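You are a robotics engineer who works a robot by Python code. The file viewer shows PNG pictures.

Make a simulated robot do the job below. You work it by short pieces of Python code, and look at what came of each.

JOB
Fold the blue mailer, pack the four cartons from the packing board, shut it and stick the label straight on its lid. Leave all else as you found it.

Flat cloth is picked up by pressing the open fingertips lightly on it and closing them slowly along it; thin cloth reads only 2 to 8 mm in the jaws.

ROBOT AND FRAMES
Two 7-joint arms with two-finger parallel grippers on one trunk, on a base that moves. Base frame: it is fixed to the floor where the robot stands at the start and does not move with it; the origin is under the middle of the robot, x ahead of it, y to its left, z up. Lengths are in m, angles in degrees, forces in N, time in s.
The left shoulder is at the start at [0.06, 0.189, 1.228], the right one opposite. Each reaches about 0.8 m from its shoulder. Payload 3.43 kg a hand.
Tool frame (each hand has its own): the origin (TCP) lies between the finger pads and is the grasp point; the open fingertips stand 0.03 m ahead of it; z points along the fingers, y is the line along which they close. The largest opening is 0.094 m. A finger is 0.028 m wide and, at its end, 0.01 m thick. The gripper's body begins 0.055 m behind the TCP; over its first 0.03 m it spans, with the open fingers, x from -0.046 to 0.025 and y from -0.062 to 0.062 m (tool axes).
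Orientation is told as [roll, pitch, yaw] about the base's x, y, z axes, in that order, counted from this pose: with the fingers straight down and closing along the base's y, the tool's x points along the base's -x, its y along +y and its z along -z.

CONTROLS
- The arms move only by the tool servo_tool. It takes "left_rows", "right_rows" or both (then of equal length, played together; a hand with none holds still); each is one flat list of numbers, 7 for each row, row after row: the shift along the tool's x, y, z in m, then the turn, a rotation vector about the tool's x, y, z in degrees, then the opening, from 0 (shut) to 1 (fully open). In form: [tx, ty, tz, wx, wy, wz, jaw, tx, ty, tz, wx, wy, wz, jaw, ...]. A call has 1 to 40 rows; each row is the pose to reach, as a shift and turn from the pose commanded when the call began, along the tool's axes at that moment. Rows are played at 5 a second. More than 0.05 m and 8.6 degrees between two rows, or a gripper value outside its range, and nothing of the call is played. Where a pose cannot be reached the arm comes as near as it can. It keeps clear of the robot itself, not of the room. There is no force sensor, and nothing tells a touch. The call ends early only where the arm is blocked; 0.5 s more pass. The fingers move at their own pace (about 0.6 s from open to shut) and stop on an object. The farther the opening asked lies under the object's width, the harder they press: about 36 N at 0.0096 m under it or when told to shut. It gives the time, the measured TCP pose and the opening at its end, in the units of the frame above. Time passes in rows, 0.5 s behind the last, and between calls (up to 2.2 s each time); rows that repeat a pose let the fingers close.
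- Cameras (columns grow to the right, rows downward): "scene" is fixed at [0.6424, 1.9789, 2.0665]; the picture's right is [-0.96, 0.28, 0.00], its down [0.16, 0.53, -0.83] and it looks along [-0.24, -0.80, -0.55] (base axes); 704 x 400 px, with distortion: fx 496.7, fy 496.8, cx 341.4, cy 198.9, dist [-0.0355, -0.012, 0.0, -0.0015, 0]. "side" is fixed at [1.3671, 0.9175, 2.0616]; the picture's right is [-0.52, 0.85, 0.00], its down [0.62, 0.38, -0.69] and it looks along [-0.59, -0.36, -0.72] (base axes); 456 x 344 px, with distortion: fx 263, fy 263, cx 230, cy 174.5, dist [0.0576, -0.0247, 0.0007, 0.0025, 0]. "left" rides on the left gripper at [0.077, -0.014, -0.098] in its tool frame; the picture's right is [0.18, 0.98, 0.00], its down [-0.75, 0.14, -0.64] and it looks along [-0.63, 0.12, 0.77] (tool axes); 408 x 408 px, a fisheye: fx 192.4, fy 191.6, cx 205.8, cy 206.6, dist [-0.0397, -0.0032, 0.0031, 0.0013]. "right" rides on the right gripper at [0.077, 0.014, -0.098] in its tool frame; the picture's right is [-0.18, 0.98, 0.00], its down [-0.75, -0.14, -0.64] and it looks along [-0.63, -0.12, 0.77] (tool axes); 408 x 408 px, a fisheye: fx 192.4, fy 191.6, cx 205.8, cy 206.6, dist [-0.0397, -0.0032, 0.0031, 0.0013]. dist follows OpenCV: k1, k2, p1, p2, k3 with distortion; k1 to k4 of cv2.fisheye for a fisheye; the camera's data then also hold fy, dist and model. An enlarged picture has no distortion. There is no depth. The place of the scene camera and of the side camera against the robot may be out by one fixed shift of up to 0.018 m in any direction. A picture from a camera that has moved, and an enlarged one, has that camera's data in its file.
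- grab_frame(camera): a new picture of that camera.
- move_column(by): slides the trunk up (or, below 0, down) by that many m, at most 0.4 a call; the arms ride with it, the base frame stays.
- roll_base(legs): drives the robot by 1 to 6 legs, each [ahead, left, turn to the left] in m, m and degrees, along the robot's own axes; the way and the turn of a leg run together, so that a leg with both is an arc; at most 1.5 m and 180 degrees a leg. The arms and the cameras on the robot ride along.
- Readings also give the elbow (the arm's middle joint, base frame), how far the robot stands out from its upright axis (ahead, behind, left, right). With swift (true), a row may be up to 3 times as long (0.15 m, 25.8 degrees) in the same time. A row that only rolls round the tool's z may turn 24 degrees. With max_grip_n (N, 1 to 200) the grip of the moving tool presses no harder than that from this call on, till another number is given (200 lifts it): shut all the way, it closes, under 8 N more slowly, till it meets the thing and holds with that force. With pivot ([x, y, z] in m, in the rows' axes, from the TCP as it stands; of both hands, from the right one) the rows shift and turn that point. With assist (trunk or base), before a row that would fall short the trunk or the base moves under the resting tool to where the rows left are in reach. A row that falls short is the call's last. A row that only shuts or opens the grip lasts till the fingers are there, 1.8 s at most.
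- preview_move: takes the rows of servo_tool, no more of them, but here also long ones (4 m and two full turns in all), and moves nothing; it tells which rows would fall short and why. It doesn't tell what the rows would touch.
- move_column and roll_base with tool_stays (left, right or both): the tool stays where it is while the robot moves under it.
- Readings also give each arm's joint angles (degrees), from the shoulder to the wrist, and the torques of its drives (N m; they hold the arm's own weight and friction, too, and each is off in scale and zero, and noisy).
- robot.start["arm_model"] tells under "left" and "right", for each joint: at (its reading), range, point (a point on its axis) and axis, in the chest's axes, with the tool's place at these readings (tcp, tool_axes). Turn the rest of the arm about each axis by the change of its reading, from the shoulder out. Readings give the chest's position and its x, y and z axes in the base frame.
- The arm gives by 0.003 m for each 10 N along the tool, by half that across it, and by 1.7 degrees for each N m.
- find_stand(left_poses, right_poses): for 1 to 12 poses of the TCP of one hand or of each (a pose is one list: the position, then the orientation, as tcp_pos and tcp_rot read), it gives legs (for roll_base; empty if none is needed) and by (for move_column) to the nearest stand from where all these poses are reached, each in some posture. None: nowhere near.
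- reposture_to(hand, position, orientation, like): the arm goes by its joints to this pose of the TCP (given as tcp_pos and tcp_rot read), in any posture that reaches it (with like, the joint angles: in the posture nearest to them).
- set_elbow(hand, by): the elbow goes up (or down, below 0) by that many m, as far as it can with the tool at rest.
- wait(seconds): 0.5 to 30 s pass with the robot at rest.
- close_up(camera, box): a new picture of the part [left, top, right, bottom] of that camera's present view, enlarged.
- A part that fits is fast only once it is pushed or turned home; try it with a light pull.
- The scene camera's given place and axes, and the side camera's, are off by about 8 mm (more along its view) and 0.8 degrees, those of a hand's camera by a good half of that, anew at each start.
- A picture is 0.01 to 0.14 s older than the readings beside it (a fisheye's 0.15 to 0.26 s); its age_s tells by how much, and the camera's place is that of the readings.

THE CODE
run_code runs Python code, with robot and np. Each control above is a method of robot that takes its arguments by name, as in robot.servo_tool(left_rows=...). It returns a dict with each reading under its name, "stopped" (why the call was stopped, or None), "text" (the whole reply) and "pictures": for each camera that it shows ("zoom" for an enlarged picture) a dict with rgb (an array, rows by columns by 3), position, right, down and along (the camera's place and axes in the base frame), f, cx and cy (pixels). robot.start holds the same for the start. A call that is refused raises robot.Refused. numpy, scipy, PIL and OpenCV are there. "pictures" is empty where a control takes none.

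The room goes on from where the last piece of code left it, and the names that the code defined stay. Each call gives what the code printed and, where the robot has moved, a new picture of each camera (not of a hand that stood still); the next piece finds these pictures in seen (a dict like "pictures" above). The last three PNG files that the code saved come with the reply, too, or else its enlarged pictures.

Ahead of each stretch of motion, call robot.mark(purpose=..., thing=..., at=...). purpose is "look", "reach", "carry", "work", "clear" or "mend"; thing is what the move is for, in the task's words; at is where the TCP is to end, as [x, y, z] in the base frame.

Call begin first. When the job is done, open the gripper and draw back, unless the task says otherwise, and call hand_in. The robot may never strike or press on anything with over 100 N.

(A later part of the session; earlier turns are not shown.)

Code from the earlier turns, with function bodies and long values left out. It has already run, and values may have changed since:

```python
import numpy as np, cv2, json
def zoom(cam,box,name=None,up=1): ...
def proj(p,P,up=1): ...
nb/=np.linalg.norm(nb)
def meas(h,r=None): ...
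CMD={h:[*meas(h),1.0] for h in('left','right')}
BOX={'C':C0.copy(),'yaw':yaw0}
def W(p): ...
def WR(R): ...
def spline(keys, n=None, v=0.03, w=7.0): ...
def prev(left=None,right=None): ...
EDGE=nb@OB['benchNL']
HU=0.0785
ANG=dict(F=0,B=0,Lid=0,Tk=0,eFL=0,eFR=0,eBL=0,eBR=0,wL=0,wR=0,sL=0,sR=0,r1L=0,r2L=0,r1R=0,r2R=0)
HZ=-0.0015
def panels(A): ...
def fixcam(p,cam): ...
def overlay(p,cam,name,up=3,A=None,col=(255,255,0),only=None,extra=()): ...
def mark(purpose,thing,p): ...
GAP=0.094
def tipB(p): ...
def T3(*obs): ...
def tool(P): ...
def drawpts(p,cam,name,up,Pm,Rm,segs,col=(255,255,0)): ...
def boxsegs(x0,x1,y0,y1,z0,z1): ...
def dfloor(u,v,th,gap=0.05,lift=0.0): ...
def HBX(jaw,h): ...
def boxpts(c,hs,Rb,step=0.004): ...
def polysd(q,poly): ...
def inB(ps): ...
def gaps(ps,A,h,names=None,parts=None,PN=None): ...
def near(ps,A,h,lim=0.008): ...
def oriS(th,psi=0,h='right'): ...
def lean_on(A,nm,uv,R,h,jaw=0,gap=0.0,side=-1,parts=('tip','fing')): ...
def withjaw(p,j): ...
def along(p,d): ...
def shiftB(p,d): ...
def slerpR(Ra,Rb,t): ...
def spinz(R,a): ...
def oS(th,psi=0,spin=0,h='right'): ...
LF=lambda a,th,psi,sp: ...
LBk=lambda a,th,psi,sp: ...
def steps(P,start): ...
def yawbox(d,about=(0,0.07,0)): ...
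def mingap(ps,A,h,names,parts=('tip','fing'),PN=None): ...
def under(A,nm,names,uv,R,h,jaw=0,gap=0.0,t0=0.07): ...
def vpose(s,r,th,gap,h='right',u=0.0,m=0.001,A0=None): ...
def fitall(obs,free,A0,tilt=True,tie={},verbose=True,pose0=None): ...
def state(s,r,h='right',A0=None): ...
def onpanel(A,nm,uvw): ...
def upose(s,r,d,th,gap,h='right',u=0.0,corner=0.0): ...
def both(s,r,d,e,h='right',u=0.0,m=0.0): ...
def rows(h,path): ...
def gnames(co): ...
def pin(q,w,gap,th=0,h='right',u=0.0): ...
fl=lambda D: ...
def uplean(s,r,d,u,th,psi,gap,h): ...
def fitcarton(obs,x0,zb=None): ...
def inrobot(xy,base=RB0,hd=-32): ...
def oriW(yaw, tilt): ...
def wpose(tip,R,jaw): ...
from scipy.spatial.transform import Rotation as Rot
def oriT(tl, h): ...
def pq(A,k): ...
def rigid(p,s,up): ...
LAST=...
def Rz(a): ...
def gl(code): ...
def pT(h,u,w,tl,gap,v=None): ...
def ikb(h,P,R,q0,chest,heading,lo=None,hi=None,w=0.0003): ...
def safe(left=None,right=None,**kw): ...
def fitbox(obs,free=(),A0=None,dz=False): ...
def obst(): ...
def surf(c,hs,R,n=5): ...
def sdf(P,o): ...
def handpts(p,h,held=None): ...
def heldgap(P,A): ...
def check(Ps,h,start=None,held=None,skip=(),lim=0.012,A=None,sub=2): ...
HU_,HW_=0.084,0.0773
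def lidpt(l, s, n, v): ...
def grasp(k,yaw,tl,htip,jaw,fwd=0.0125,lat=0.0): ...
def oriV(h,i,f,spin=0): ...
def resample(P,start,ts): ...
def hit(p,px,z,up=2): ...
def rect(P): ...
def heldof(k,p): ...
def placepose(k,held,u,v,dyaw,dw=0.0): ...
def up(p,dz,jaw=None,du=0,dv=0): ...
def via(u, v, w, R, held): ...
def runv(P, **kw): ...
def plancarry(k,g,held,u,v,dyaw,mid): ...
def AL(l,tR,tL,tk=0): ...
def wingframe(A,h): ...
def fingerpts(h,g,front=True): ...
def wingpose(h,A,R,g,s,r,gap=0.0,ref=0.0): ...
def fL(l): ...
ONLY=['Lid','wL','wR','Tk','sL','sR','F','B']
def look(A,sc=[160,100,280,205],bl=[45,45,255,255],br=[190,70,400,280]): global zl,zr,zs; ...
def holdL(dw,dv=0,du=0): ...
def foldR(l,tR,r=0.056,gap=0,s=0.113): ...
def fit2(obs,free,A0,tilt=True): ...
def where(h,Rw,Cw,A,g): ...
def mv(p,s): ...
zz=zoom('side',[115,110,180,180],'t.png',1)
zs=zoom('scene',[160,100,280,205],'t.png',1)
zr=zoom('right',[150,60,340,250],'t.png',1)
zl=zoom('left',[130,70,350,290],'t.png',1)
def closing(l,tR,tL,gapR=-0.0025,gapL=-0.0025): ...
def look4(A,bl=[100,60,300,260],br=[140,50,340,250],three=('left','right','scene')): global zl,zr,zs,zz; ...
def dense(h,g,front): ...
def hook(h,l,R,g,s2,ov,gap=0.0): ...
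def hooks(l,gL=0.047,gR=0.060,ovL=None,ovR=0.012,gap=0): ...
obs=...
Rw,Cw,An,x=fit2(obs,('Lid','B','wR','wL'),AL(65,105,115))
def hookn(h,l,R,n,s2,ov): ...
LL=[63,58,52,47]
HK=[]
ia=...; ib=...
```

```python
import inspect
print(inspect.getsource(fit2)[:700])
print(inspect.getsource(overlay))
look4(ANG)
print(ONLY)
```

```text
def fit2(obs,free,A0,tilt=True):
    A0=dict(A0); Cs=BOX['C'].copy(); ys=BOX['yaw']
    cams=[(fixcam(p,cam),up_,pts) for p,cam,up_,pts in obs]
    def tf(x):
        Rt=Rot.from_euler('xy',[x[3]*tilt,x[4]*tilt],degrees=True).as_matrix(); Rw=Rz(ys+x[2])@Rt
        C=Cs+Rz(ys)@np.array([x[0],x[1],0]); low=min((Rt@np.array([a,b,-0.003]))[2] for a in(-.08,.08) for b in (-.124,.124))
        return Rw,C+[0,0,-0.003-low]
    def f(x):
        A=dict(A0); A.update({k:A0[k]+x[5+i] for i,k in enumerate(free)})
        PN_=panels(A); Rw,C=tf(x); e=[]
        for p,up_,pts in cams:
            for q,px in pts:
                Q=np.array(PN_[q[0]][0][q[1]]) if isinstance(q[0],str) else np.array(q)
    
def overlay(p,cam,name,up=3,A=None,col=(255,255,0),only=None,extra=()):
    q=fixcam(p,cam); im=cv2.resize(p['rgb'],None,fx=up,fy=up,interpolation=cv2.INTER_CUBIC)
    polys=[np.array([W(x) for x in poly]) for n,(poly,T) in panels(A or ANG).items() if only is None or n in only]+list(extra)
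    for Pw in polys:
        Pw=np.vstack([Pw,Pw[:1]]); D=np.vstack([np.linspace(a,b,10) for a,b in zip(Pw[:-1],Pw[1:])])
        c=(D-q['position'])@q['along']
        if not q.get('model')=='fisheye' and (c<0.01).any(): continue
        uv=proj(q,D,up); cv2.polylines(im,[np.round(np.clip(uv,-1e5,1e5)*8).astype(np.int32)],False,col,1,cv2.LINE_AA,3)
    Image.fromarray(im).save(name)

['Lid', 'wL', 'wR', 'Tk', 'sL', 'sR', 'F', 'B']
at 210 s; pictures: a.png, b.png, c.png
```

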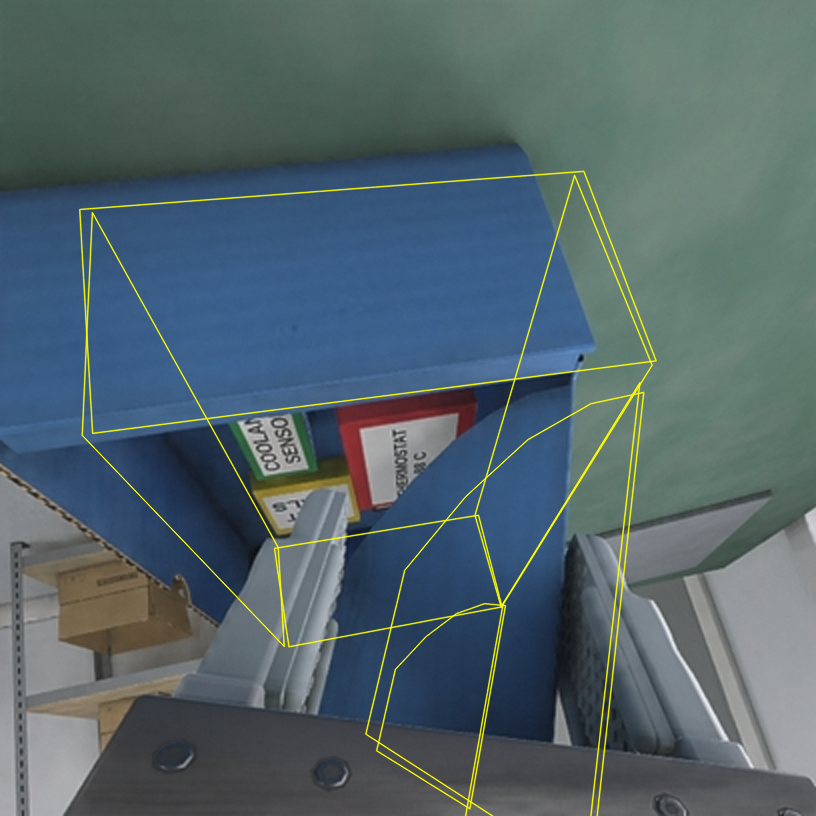

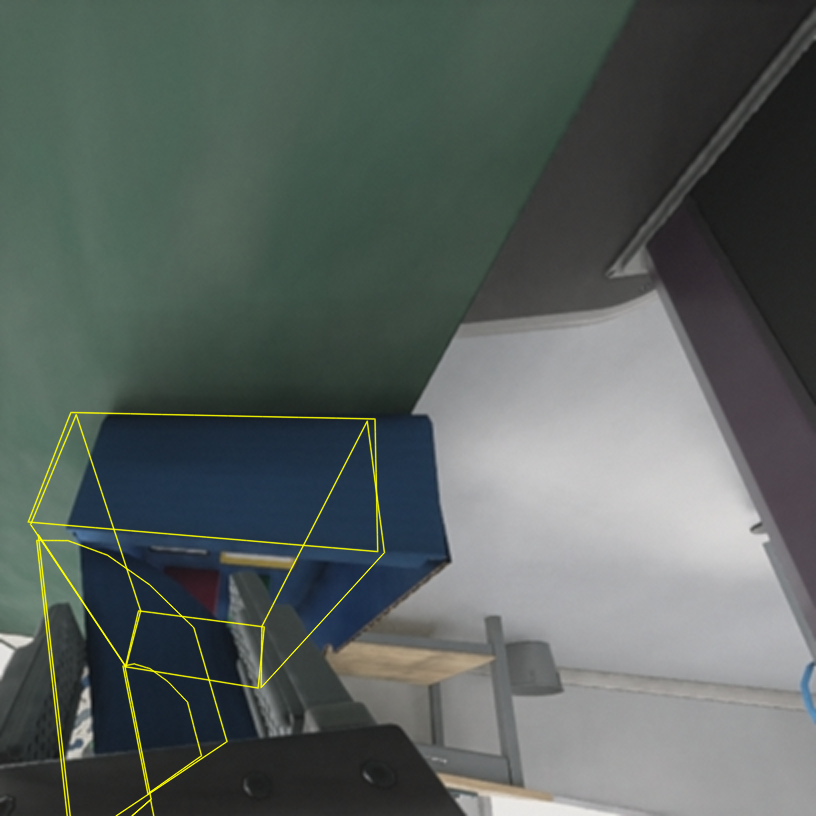

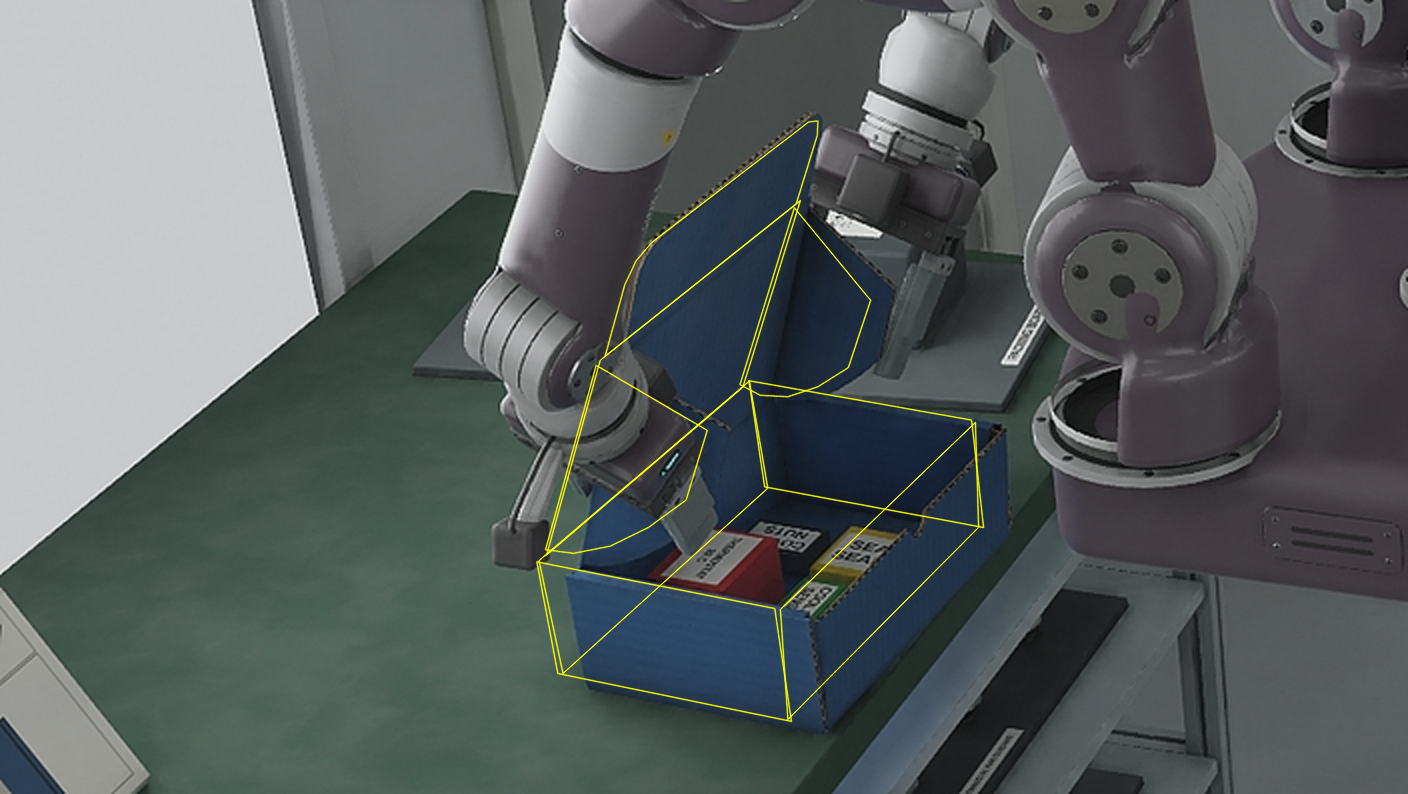

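```python
try:
    print([(o[1],o[3]) for o in obs])
except Exception as e: print(e)
print(HU,HZ,HU_,HW_)
print(panels(ANG)['wL'][0], panels(ANG)['Tk'][0])
overlay(zz,'side','a.png',2,ANG,only=ONLY)
```

```text
[('scene', [((-0.08, 0.124, -0.003), (790, 722)), ((0.08, 0.124, 0.078), (533, 560)), ((-0.08, -0.124, -0.003), (983, 525)), (('wR', 5), (872, 300)), (('wL', 5), (708, 428)), (('wL', 4), (690, 505)), (('Tk', 3), (812, 120))]), ('right', [((0.08, -0.124, -0.003), (208, 127)), ((0.08, -0.124, 0.0765), (166, 366))]), ('left', [((0.08, 0.124, -0.003), (617, 276)), ((-0.08, 0.124, -0.003), (215, 270)), ((0.08, 0.124, 0.0765), (647, 436)), (('Lid', 3), (624, 462))])]
0.0785 -0.0015 0.084 0.0773
[[ 0.0803  0.1106  0.079 ]
 [ 0.0656  0.1043  0.0759]
 [ 0.0445  0.0967  0.0808]
 [ 0.0205  0.0896  0.0943]
 [-0.0042  0.0832  0.114 ]
 [-0.0263  0.0832  0.1644]
 [ 0.022   0.1106  0.2118]] [[ 0.0177 -0.107   0.2165]
 [-0.0036 -0.107   0.265 ]
 [-0.0092 -0.101   0.2778]
 [-0.0116 -0.087   0.2833]
 [-0.0116  0.087   0.2833]
 [-0.0092  0.101   0.2778]
 [-0.0036  0.107   0.265 ]
 [ 0.0177  0.107   0.2165]]
at 210 s; pictures: a.png
```

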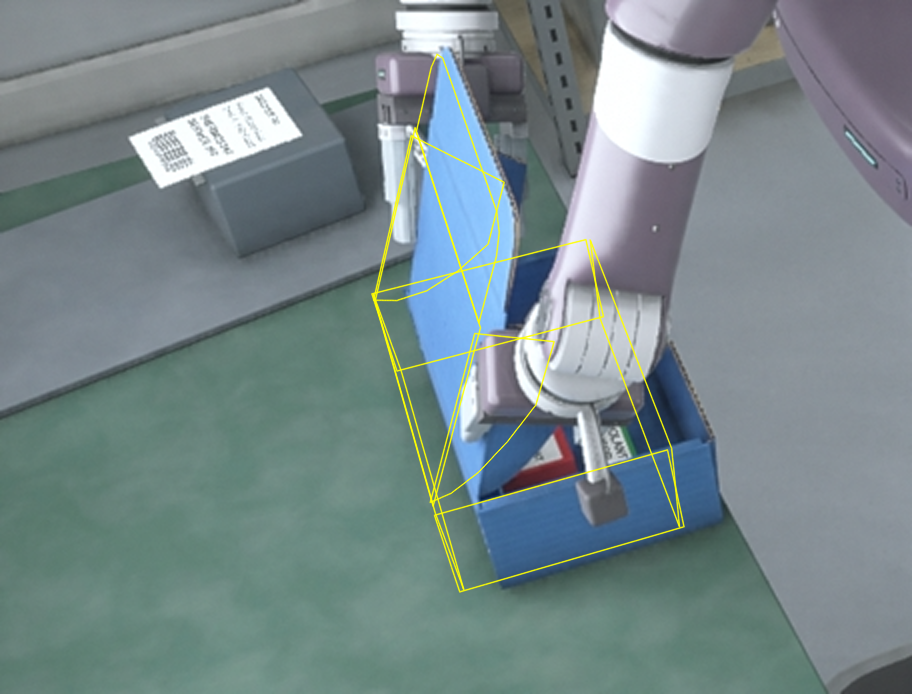

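```python
obs=[(zs,'scene',2,[((-0.08,0.124,-0.003),(826,733)),((0.08,0.124,0.078),(567,574)),((0.08,0.124,-0.003),(587,688)),((-0.08,-0.124,-0.003),(1009,528)),(('wR',5),(895,290)),(('wL',5),(730,425)),(('Tk',3),(815,116))]),
(zr,'right',2,[((0.08,-0.124,-0.003),(105,417)),((-0.08,-0.124,-0.003),(430,416)),((0.08,-0.124,0.0765),(68,527))]),
(zl,'left',2,[((0.08,0.124,-0.003),(524,146)),((0.08,0.124,0.0765),(595,349))]),
(zz,'side',2,[((0.08,0.124,-0.003),(502,586)),((-0.08,0.124,-0.003),(722,517)),((0.08,0.124,0.078),(477,508))])]
Rw,Cw,An,x=fit2(obs,['Lid','B','wR','wL'],ANG)
BOX['C']=np.r_[Cw[:2],0.8638]; BOX['yaw']+=x[2]; ANG.update(An)
print(BOX, BOX['C']@nb-EDGE-0.005)
for h in ('left','right'):
    g=LAST[h+'_opening'] if h+'_opening' in LAST else None
    print(h,g)
print(LAST['text'])
where('left',Rw,Cw,An,0.063); where('right',Rw,Cw,An,0.0675)
overlay(zl,'left','a.png',2,ANG,only=ONLY); overlay(zr,'right','b.png',2,ANG,only=ONLY); overlay(zs,'scene','c.png',2,ANG,only=ONLY)
```

```text
du,dv,dyaw,roll,pitch [-0.0234  0.0025  0.8907 -0.3348  0.5884] {'Lid': np.float64(22.2), 'B': np.float64(88.4), 'wR': np.float64(93.4), 'wL': np.float64(115.2)} l 69.3 res [0.2 0.5 0.3 1.3 0.  0.  0.  1.3 1.2 1.2 2.5 1.7 1.6 1.3 1.6]
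{'C': array([ 0.5687, -0.0628,  0.8638]), 'yaw': np.float64(-35.107976294829456)} 0.07865702813396641
left None
right None
time: 210.0
left_tcp_pos: [0.6584, 0.0183, 1.0064]
left_tcp_rot: [22.0, -31.6, -142.4]
left_finger_gap: 0.0627
left_joint angles: [10.8, 6.4, 68.3, 81.0, 66.8, 41.6, -173.7]
left_joint torques: [-0.23, -7.84, -6.92, -1.21, 0.18, 0.69, -0.21]
left_elbow: [0.5563, 0.1922, 1.4006]
right_tcp_pos: [0.513, -0.1835, 1.0003]
right_tcp_rot: [-19.1, -28.9, 66.5]
right_finger_gap: 0.0676
right_joint angles: [6.6, -0.6, 71.8, 88.5, 79.6, 32.4, -173.7]
right_joint torques: [0.03, -8.32, -8.63, -2.37, 0.21, 0.61, 0.04]
right_elbow: [0.3157, -0.1624, 1.4117]
left joints allow a turn about the tool's z of: [10.0, -360.0]
right joints allow a turn about the tool's z of: [360.0, -10.0]
trunk travel left (down, up): [-0.81, 0.18]
robot x, y, heading: [0.2371, 0.1262, -31.9]
stands out: [0.464, 0.262, 0.306, 0.273]
chest position: [0.2389, 0.1266, 1.2349]
chest axes: [[0.8496, -0.5275, -0.0017], [0.5275, 0.8496, 0.0], [0.0015, -0.0009, 1.0]]
left pad s,r,n [0.0644 0.0658 0.0072]
left front s,r,n [0.0646 0.0735 0.0117]
right pad s,r,n [ 0.0577  0.0701 -0.0037]
right front s,r,n [ 0.0582  0.0791 -0.0029]
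at 210 s; pictures: a.png, b.png, c.png
```

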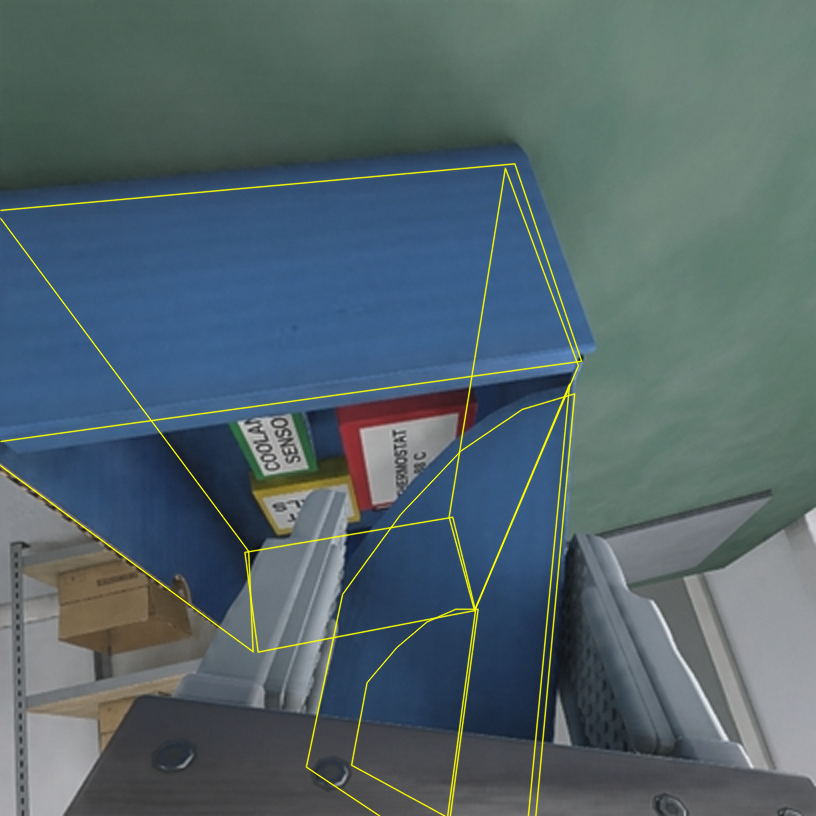

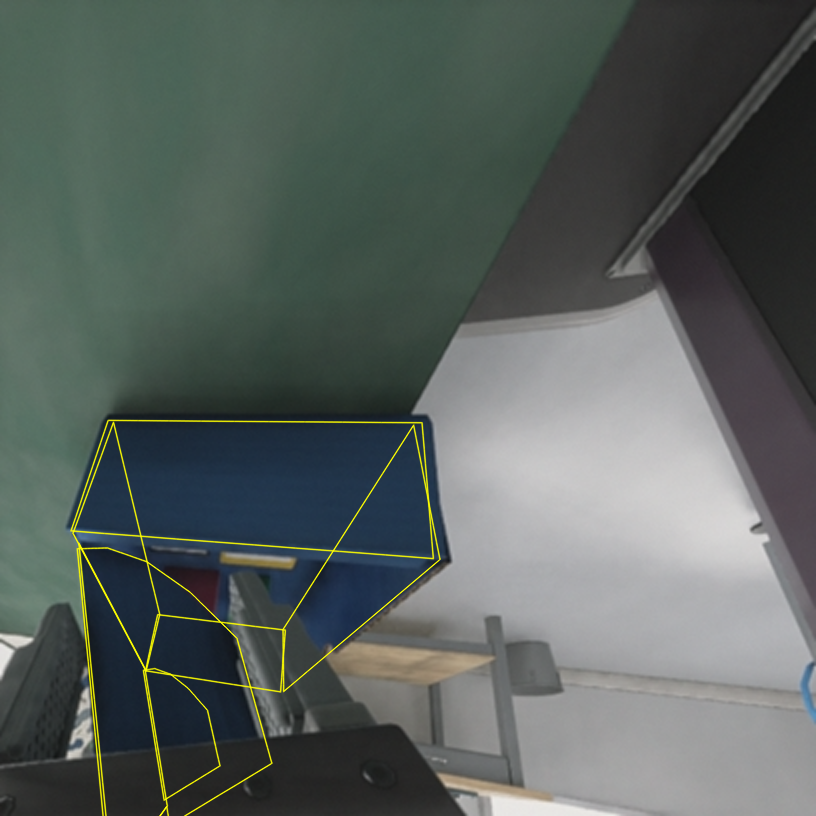

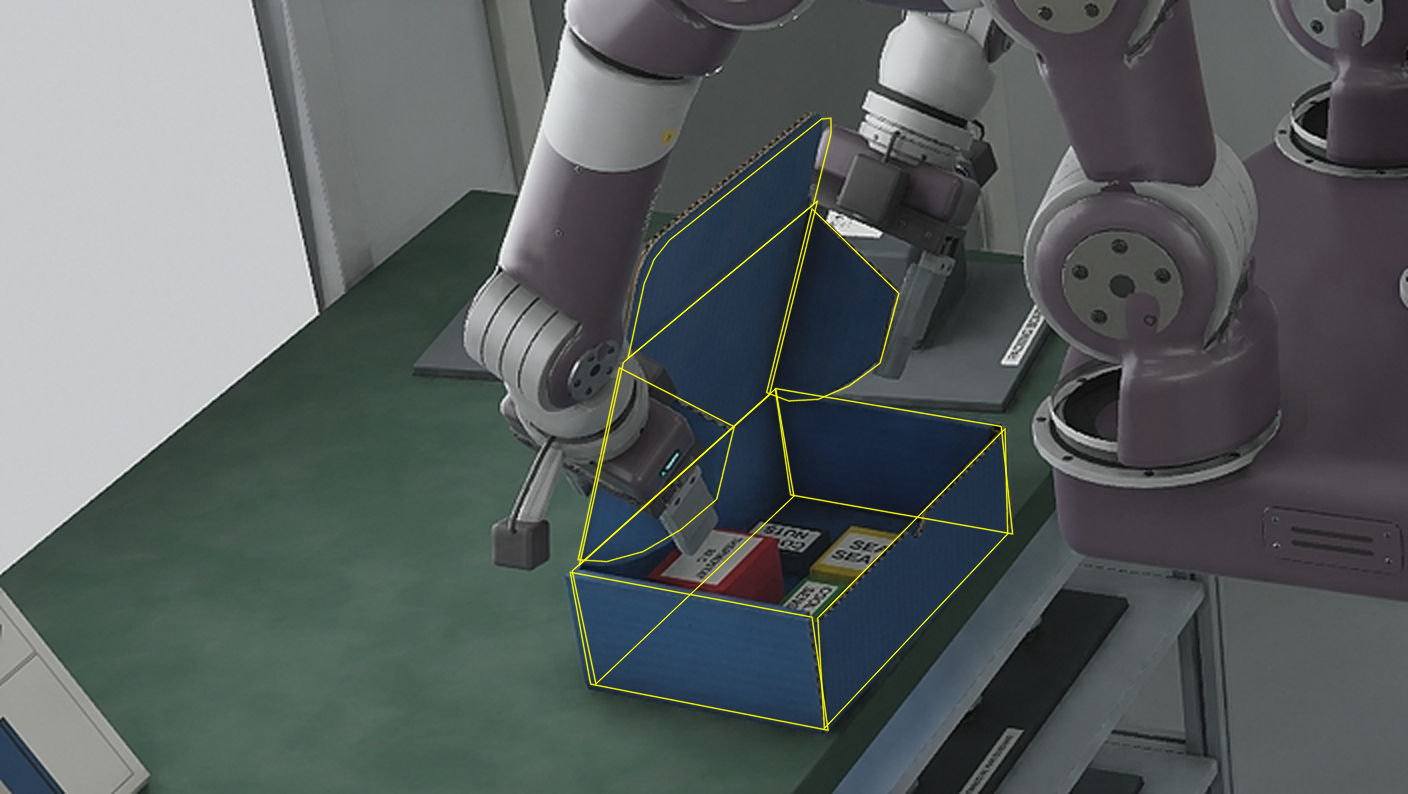

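```python
a=zoom('right',[148,168,218,238],'a.png',2)
b=zoom('left',[200,130,270,200],'b.png',2)
c=zoom('scene',[215,135,260,175],'c.png',2)
```

```text
at 210 s; pictures: a.png, b.png, c.png
```

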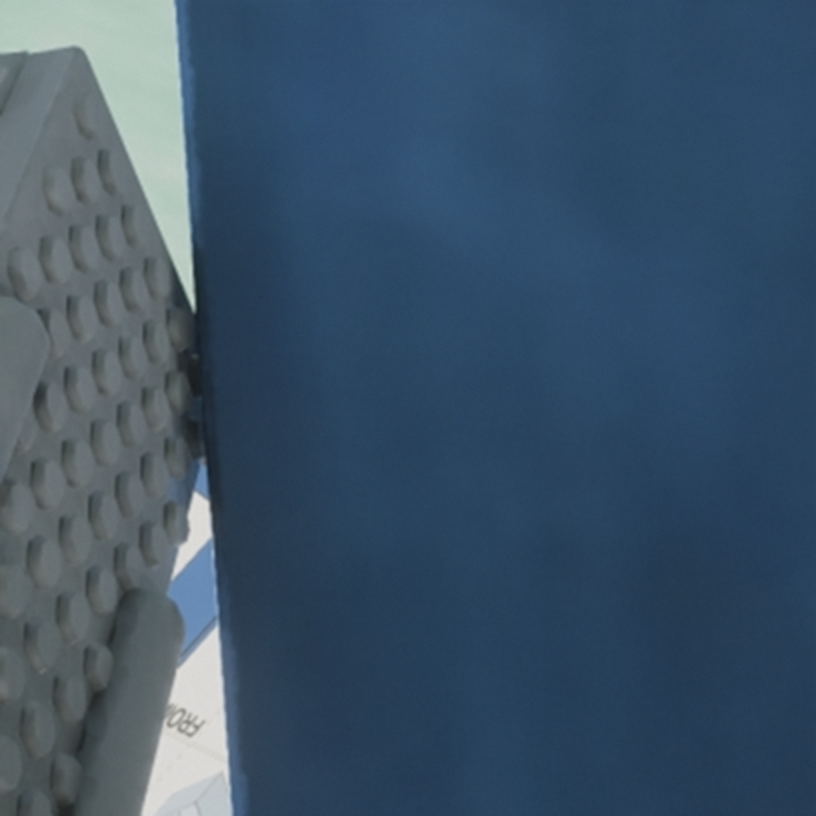

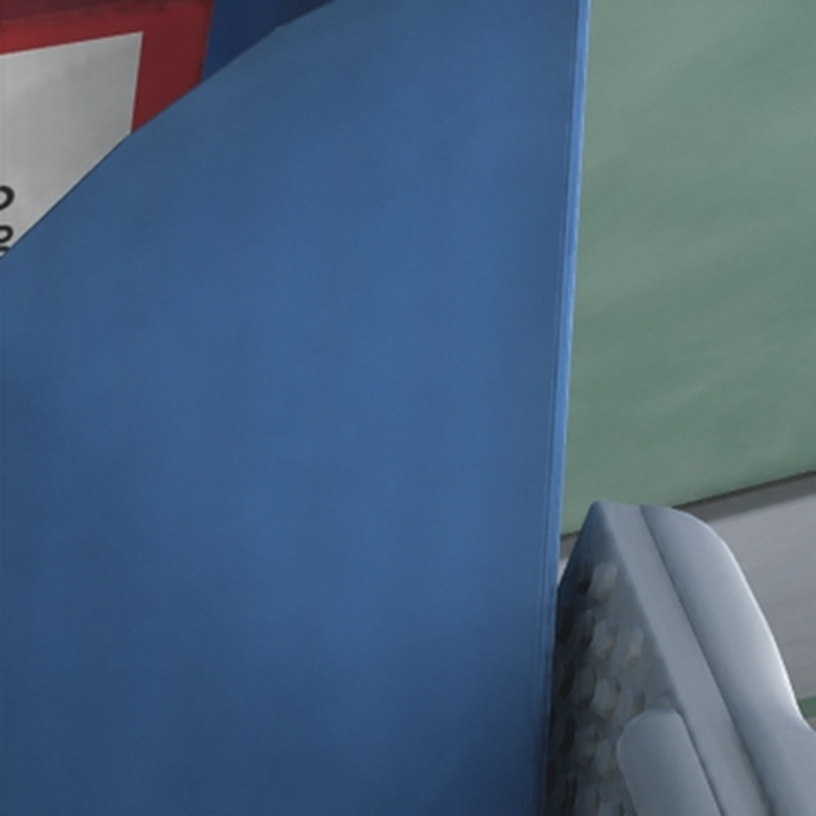

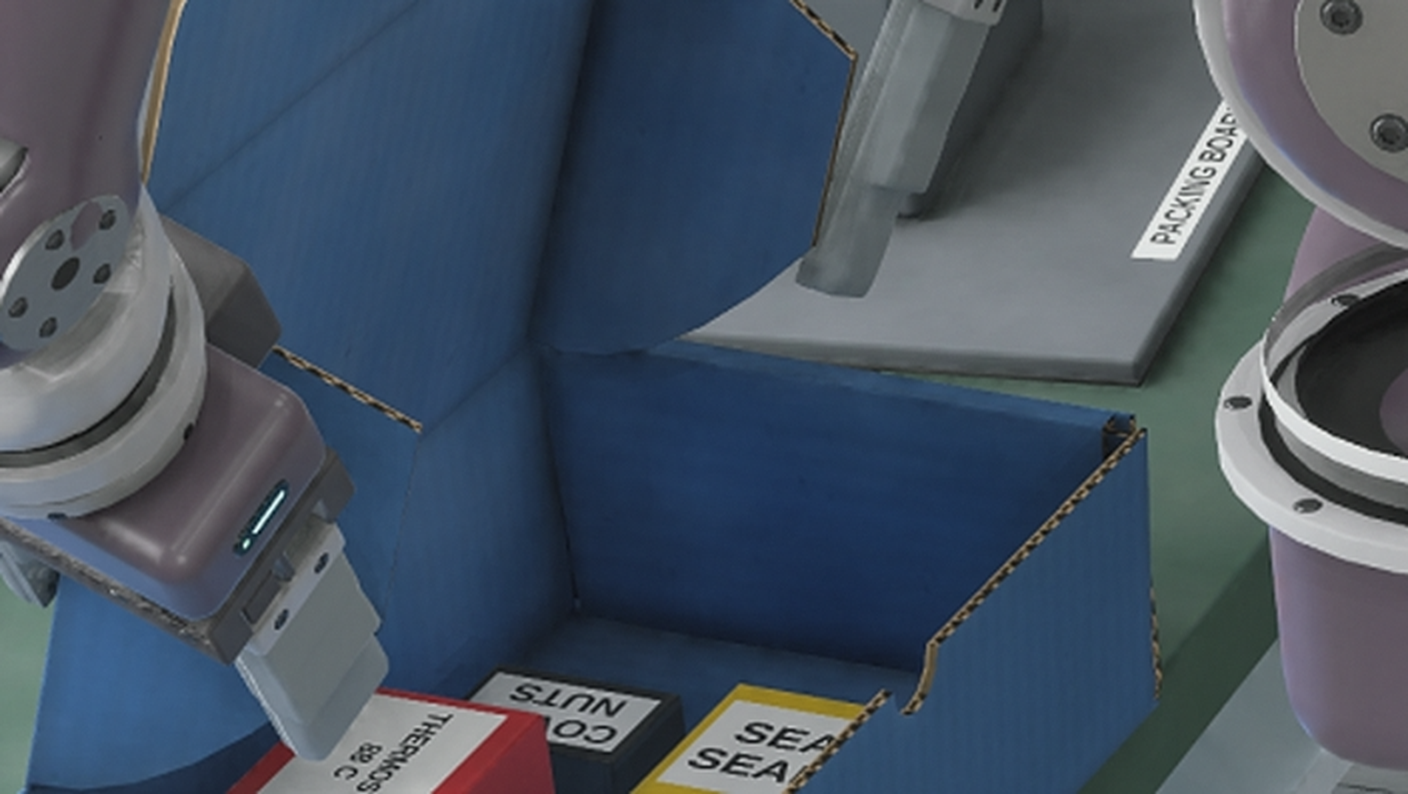

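```python
gr=robot.grab_frame(camera='right')['pictures']['right']; gl=robot.grab_frame(camera='left')['pictures']['left']
print(proj(fixcam(gr,'right'),np.array([W((0.06,-0.1145,0.078))]),1), proj(fixcam(gl,'left'),np.array([W((0.06,0.1145,0.078))]),1))
x_,y_=proj(fixcam(gr,'right'),np.array([W((0.06,-0.1145,0.078))]),1)[0]
a=zoom('right',[int(x_-35),int(y_-35),int(x_+35),int(y_+35)],'a.png',2)
c=zoom('scene',[226,142,246,158],'c.png',2)
b=zoom('side',[135,135,175,165],'b.png',2)
```

```text
[[179.7326 138.396 ]] [[230.5314 122.9356]]
at 210 s; pictures: a.png, c.png, b.png
```

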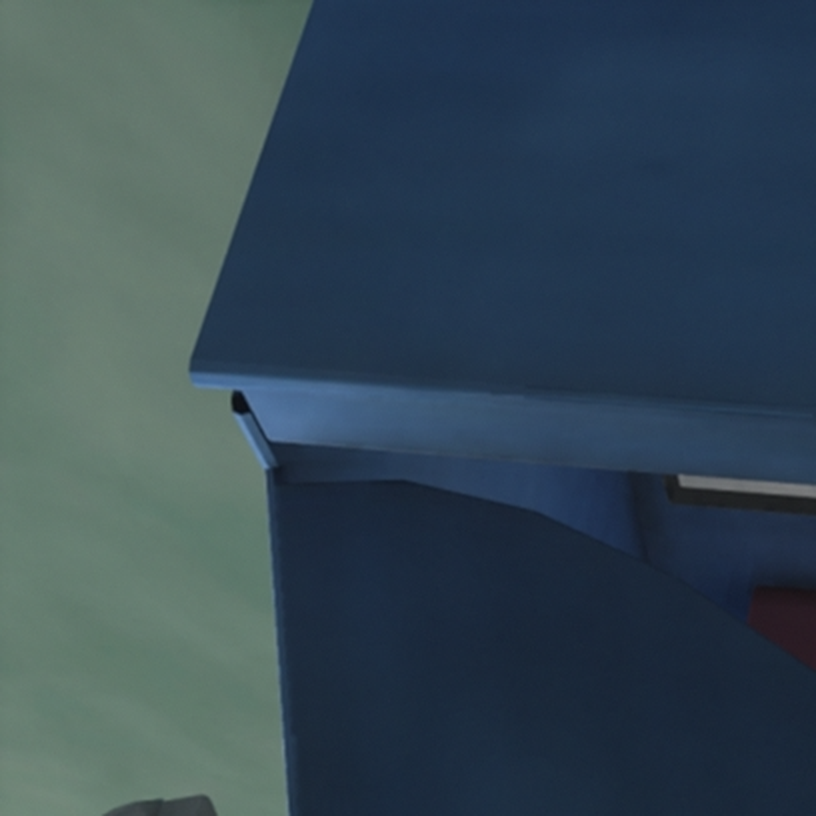

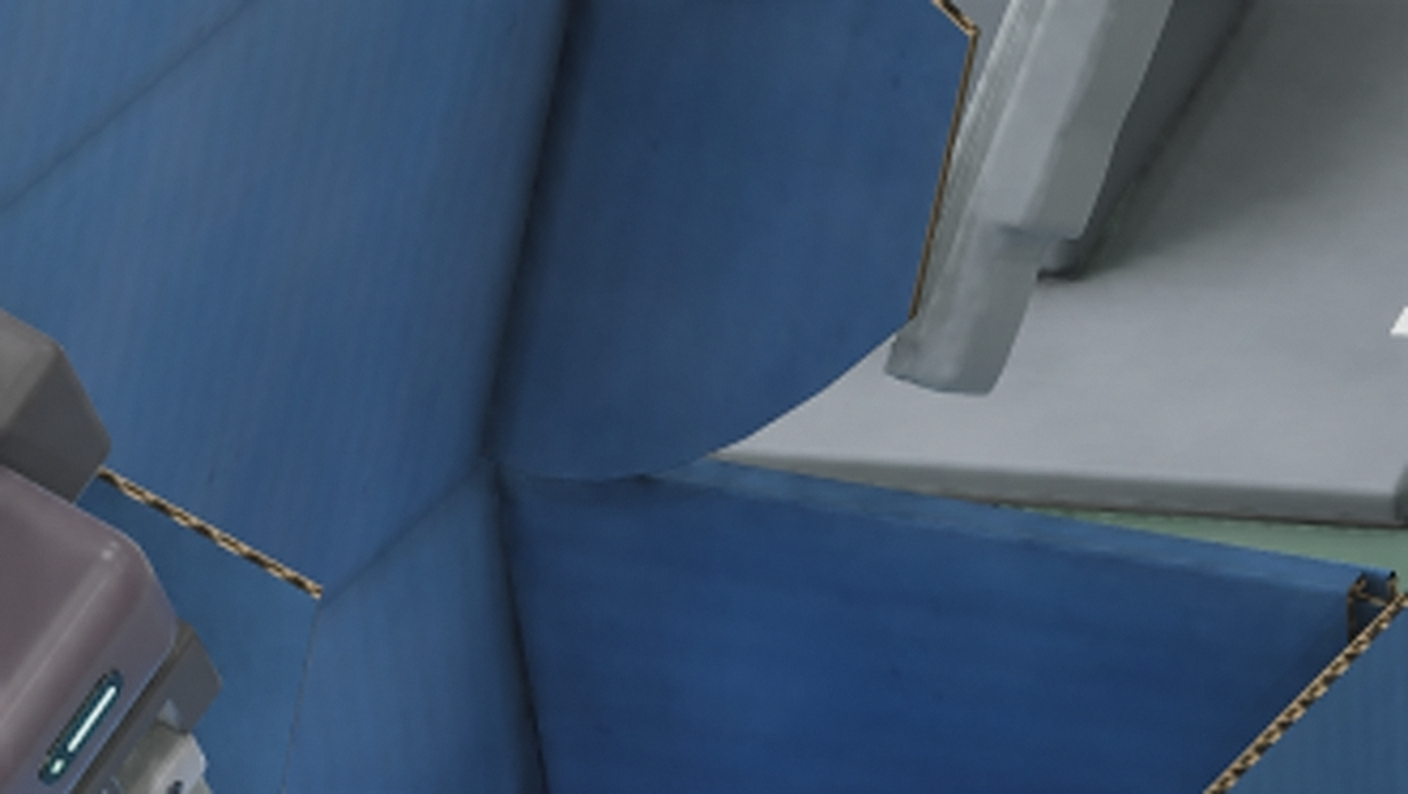

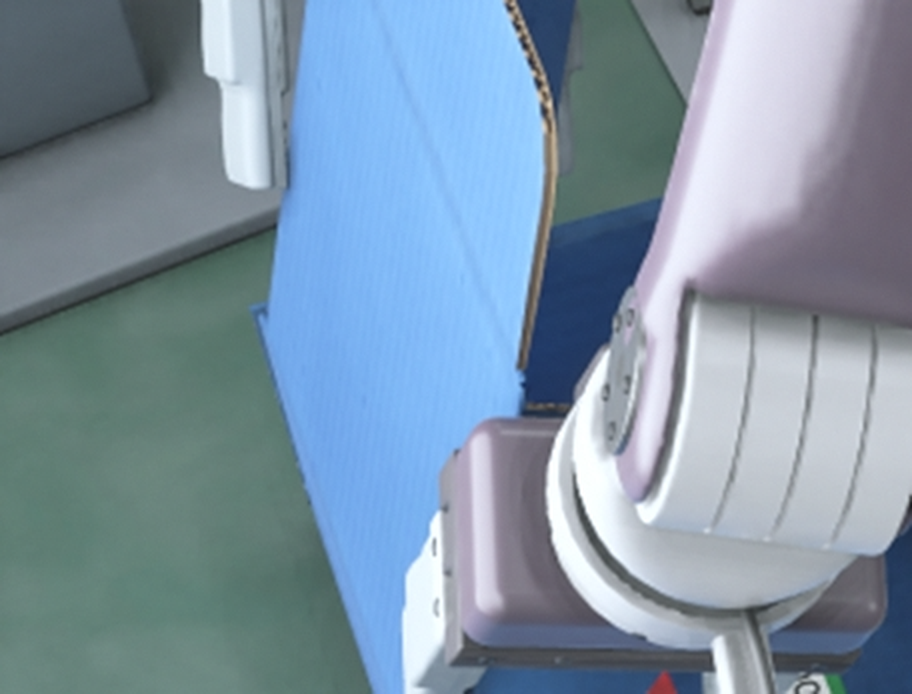

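```python
for h in ('left','right'):
    P,R=meas(h)
    print(h,'cmd gap',CMD[h][2]*GAP,'err',np.round(WR(np.eye(3)).T@(P-CMD[h][0])*1000,1),np.round(np.degrees(Rot.from_matrix(CMD[h][1].T@R).as_rotvec()),1), 'tip',np.round(tipB(CMD[h]),4))
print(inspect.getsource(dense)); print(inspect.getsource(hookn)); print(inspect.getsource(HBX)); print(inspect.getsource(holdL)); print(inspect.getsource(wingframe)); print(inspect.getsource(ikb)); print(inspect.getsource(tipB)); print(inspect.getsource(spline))
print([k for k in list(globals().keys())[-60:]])
```

```text
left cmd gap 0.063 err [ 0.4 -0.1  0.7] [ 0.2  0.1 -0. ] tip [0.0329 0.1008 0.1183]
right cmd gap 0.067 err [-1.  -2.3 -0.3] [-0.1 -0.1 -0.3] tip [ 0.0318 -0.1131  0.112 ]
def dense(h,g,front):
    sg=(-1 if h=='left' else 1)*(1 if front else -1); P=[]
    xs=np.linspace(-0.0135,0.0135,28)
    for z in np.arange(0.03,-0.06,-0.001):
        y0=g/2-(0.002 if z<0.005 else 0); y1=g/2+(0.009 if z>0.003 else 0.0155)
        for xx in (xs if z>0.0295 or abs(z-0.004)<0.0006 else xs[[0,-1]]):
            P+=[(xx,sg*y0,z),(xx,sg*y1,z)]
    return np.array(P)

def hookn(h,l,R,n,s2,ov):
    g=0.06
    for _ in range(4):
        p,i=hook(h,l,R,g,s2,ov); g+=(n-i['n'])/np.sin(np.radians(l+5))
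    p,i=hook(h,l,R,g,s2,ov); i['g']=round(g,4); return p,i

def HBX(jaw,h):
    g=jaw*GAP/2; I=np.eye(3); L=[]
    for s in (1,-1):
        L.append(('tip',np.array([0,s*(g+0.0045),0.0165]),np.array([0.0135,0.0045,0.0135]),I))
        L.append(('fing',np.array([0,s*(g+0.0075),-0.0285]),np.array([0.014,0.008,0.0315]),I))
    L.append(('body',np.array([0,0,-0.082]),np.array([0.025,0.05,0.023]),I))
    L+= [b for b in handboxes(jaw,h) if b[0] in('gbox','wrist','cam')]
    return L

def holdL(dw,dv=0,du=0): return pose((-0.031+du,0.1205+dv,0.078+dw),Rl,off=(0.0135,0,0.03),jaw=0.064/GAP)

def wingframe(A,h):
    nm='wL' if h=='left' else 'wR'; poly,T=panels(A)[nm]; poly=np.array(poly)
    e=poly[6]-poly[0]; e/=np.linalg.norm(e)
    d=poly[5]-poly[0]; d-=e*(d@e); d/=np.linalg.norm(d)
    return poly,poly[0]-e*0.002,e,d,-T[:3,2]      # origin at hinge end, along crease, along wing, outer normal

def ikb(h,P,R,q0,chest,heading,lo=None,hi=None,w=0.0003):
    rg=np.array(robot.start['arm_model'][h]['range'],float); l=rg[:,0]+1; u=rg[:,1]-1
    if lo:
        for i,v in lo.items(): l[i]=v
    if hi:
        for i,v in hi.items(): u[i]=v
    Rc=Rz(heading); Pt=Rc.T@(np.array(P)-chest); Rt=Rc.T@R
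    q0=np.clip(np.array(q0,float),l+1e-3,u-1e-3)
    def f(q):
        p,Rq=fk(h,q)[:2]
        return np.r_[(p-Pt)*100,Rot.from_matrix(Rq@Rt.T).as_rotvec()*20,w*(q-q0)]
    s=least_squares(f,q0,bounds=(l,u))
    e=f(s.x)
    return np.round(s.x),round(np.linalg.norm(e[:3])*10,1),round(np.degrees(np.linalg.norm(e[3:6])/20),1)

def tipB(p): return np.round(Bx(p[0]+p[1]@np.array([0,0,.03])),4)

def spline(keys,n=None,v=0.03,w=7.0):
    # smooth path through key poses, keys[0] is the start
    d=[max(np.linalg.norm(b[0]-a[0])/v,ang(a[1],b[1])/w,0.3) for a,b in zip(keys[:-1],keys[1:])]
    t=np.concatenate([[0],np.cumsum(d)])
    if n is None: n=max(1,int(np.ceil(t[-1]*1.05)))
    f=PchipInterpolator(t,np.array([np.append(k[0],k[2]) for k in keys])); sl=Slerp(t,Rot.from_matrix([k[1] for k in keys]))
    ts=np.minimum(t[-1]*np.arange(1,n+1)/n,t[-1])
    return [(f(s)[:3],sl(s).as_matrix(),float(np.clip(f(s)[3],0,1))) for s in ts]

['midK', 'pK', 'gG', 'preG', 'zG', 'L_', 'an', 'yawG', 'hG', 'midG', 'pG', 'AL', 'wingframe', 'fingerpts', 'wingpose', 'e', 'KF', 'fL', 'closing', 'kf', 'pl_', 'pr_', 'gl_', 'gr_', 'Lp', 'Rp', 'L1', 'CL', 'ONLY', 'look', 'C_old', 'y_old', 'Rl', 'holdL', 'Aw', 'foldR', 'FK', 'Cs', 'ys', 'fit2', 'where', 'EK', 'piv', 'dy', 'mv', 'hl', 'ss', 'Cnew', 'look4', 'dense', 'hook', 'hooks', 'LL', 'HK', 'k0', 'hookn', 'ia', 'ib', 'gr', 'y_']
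at 210 s; pictures: none, as the robot has not moved
```

```python
a=zoom('right',[180,130,300,250],'a.png',2)
b=zoom('left',[110,130,230,250],'b.png',2)
c=zoom('scene',[232,130,254,153],'c.png',2)
for k in HK: print([np.round(tipB(p),4) if isinstance(p,tuple) else p for p in k] if isinstance(k,(list,tuple)) else k)
print(ia,ib)
```

```text
[array([0.0439, 0.0986, 0.1366]), array([ 0.0422, -0.11  ,  0.1292]), {'n': np.float64(0.0556), 'th': np.float64(108.4), 's_rear': np.float64(0.065), 'ov_rear': np.float64(0.0264)}, {'n': np.float64(0.0594), 'th': np.float64(102.8), 's_rear': np.float64(0.058), 'ov_rear': np.float64(0.0218)}]
[array([0.0399, 0.0993, 0.1311]), array([ 0.0386, -0.1109,  0.1241]), {'n': np.float64(0.0538), 'th': np.float64(109.0), 's_rear': np.float64(0.063), 'ov_rear': np.float64(0.0251)}, {'n': np.float64(0.0575), 'th': np.float64(103.2), 's_rear': np.float64(0.057), 'ov_rear': np.float64(0.0198)}]
[array([0.0359, 0.1001, 0.1242]), array([ 0.0347, -0.1121,  0.1176]), {'n': np.float64(0.0515), 'th': np.float64(109.8), 's_rear': np.float64(0.061), 'ov_rear': np.float64(0.0235)}, {'n': np.float64(0.0553), 'th': np.float64(103.7), 's_rear': np.float64(0.057), 'ov_rear': np.float64(0.0175)}]
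[array([0.0329, 0.1008, 0.1183]), array([ 0.0318, -0.1131,  0.112 ]), {'n': np.float64(0.0496), 'th': np.float64(110.4), 's_rear': np.float64(0.06), 'ov_rear': np.float64(0.0221)}, {'n': np.float64(0.0534), 'th': np.float64(104.2), 's_rear': np.float64(0.057), 'ov_rear': np.float64(0.0154)}]
{'n': np.float64(0.0496), 'th': np.float64(110.4), 's_rear': np.float64(0.06), 'ov_rear': np.float64(0.0221)} {'n': np.float64(0.0534), 'th': np.float64(104.2), 's_rear': np.float64(0.057), 'ov_rear': np.float64(0.0154)}
at 210 s; pictures: a.png, b.png, c.png
```

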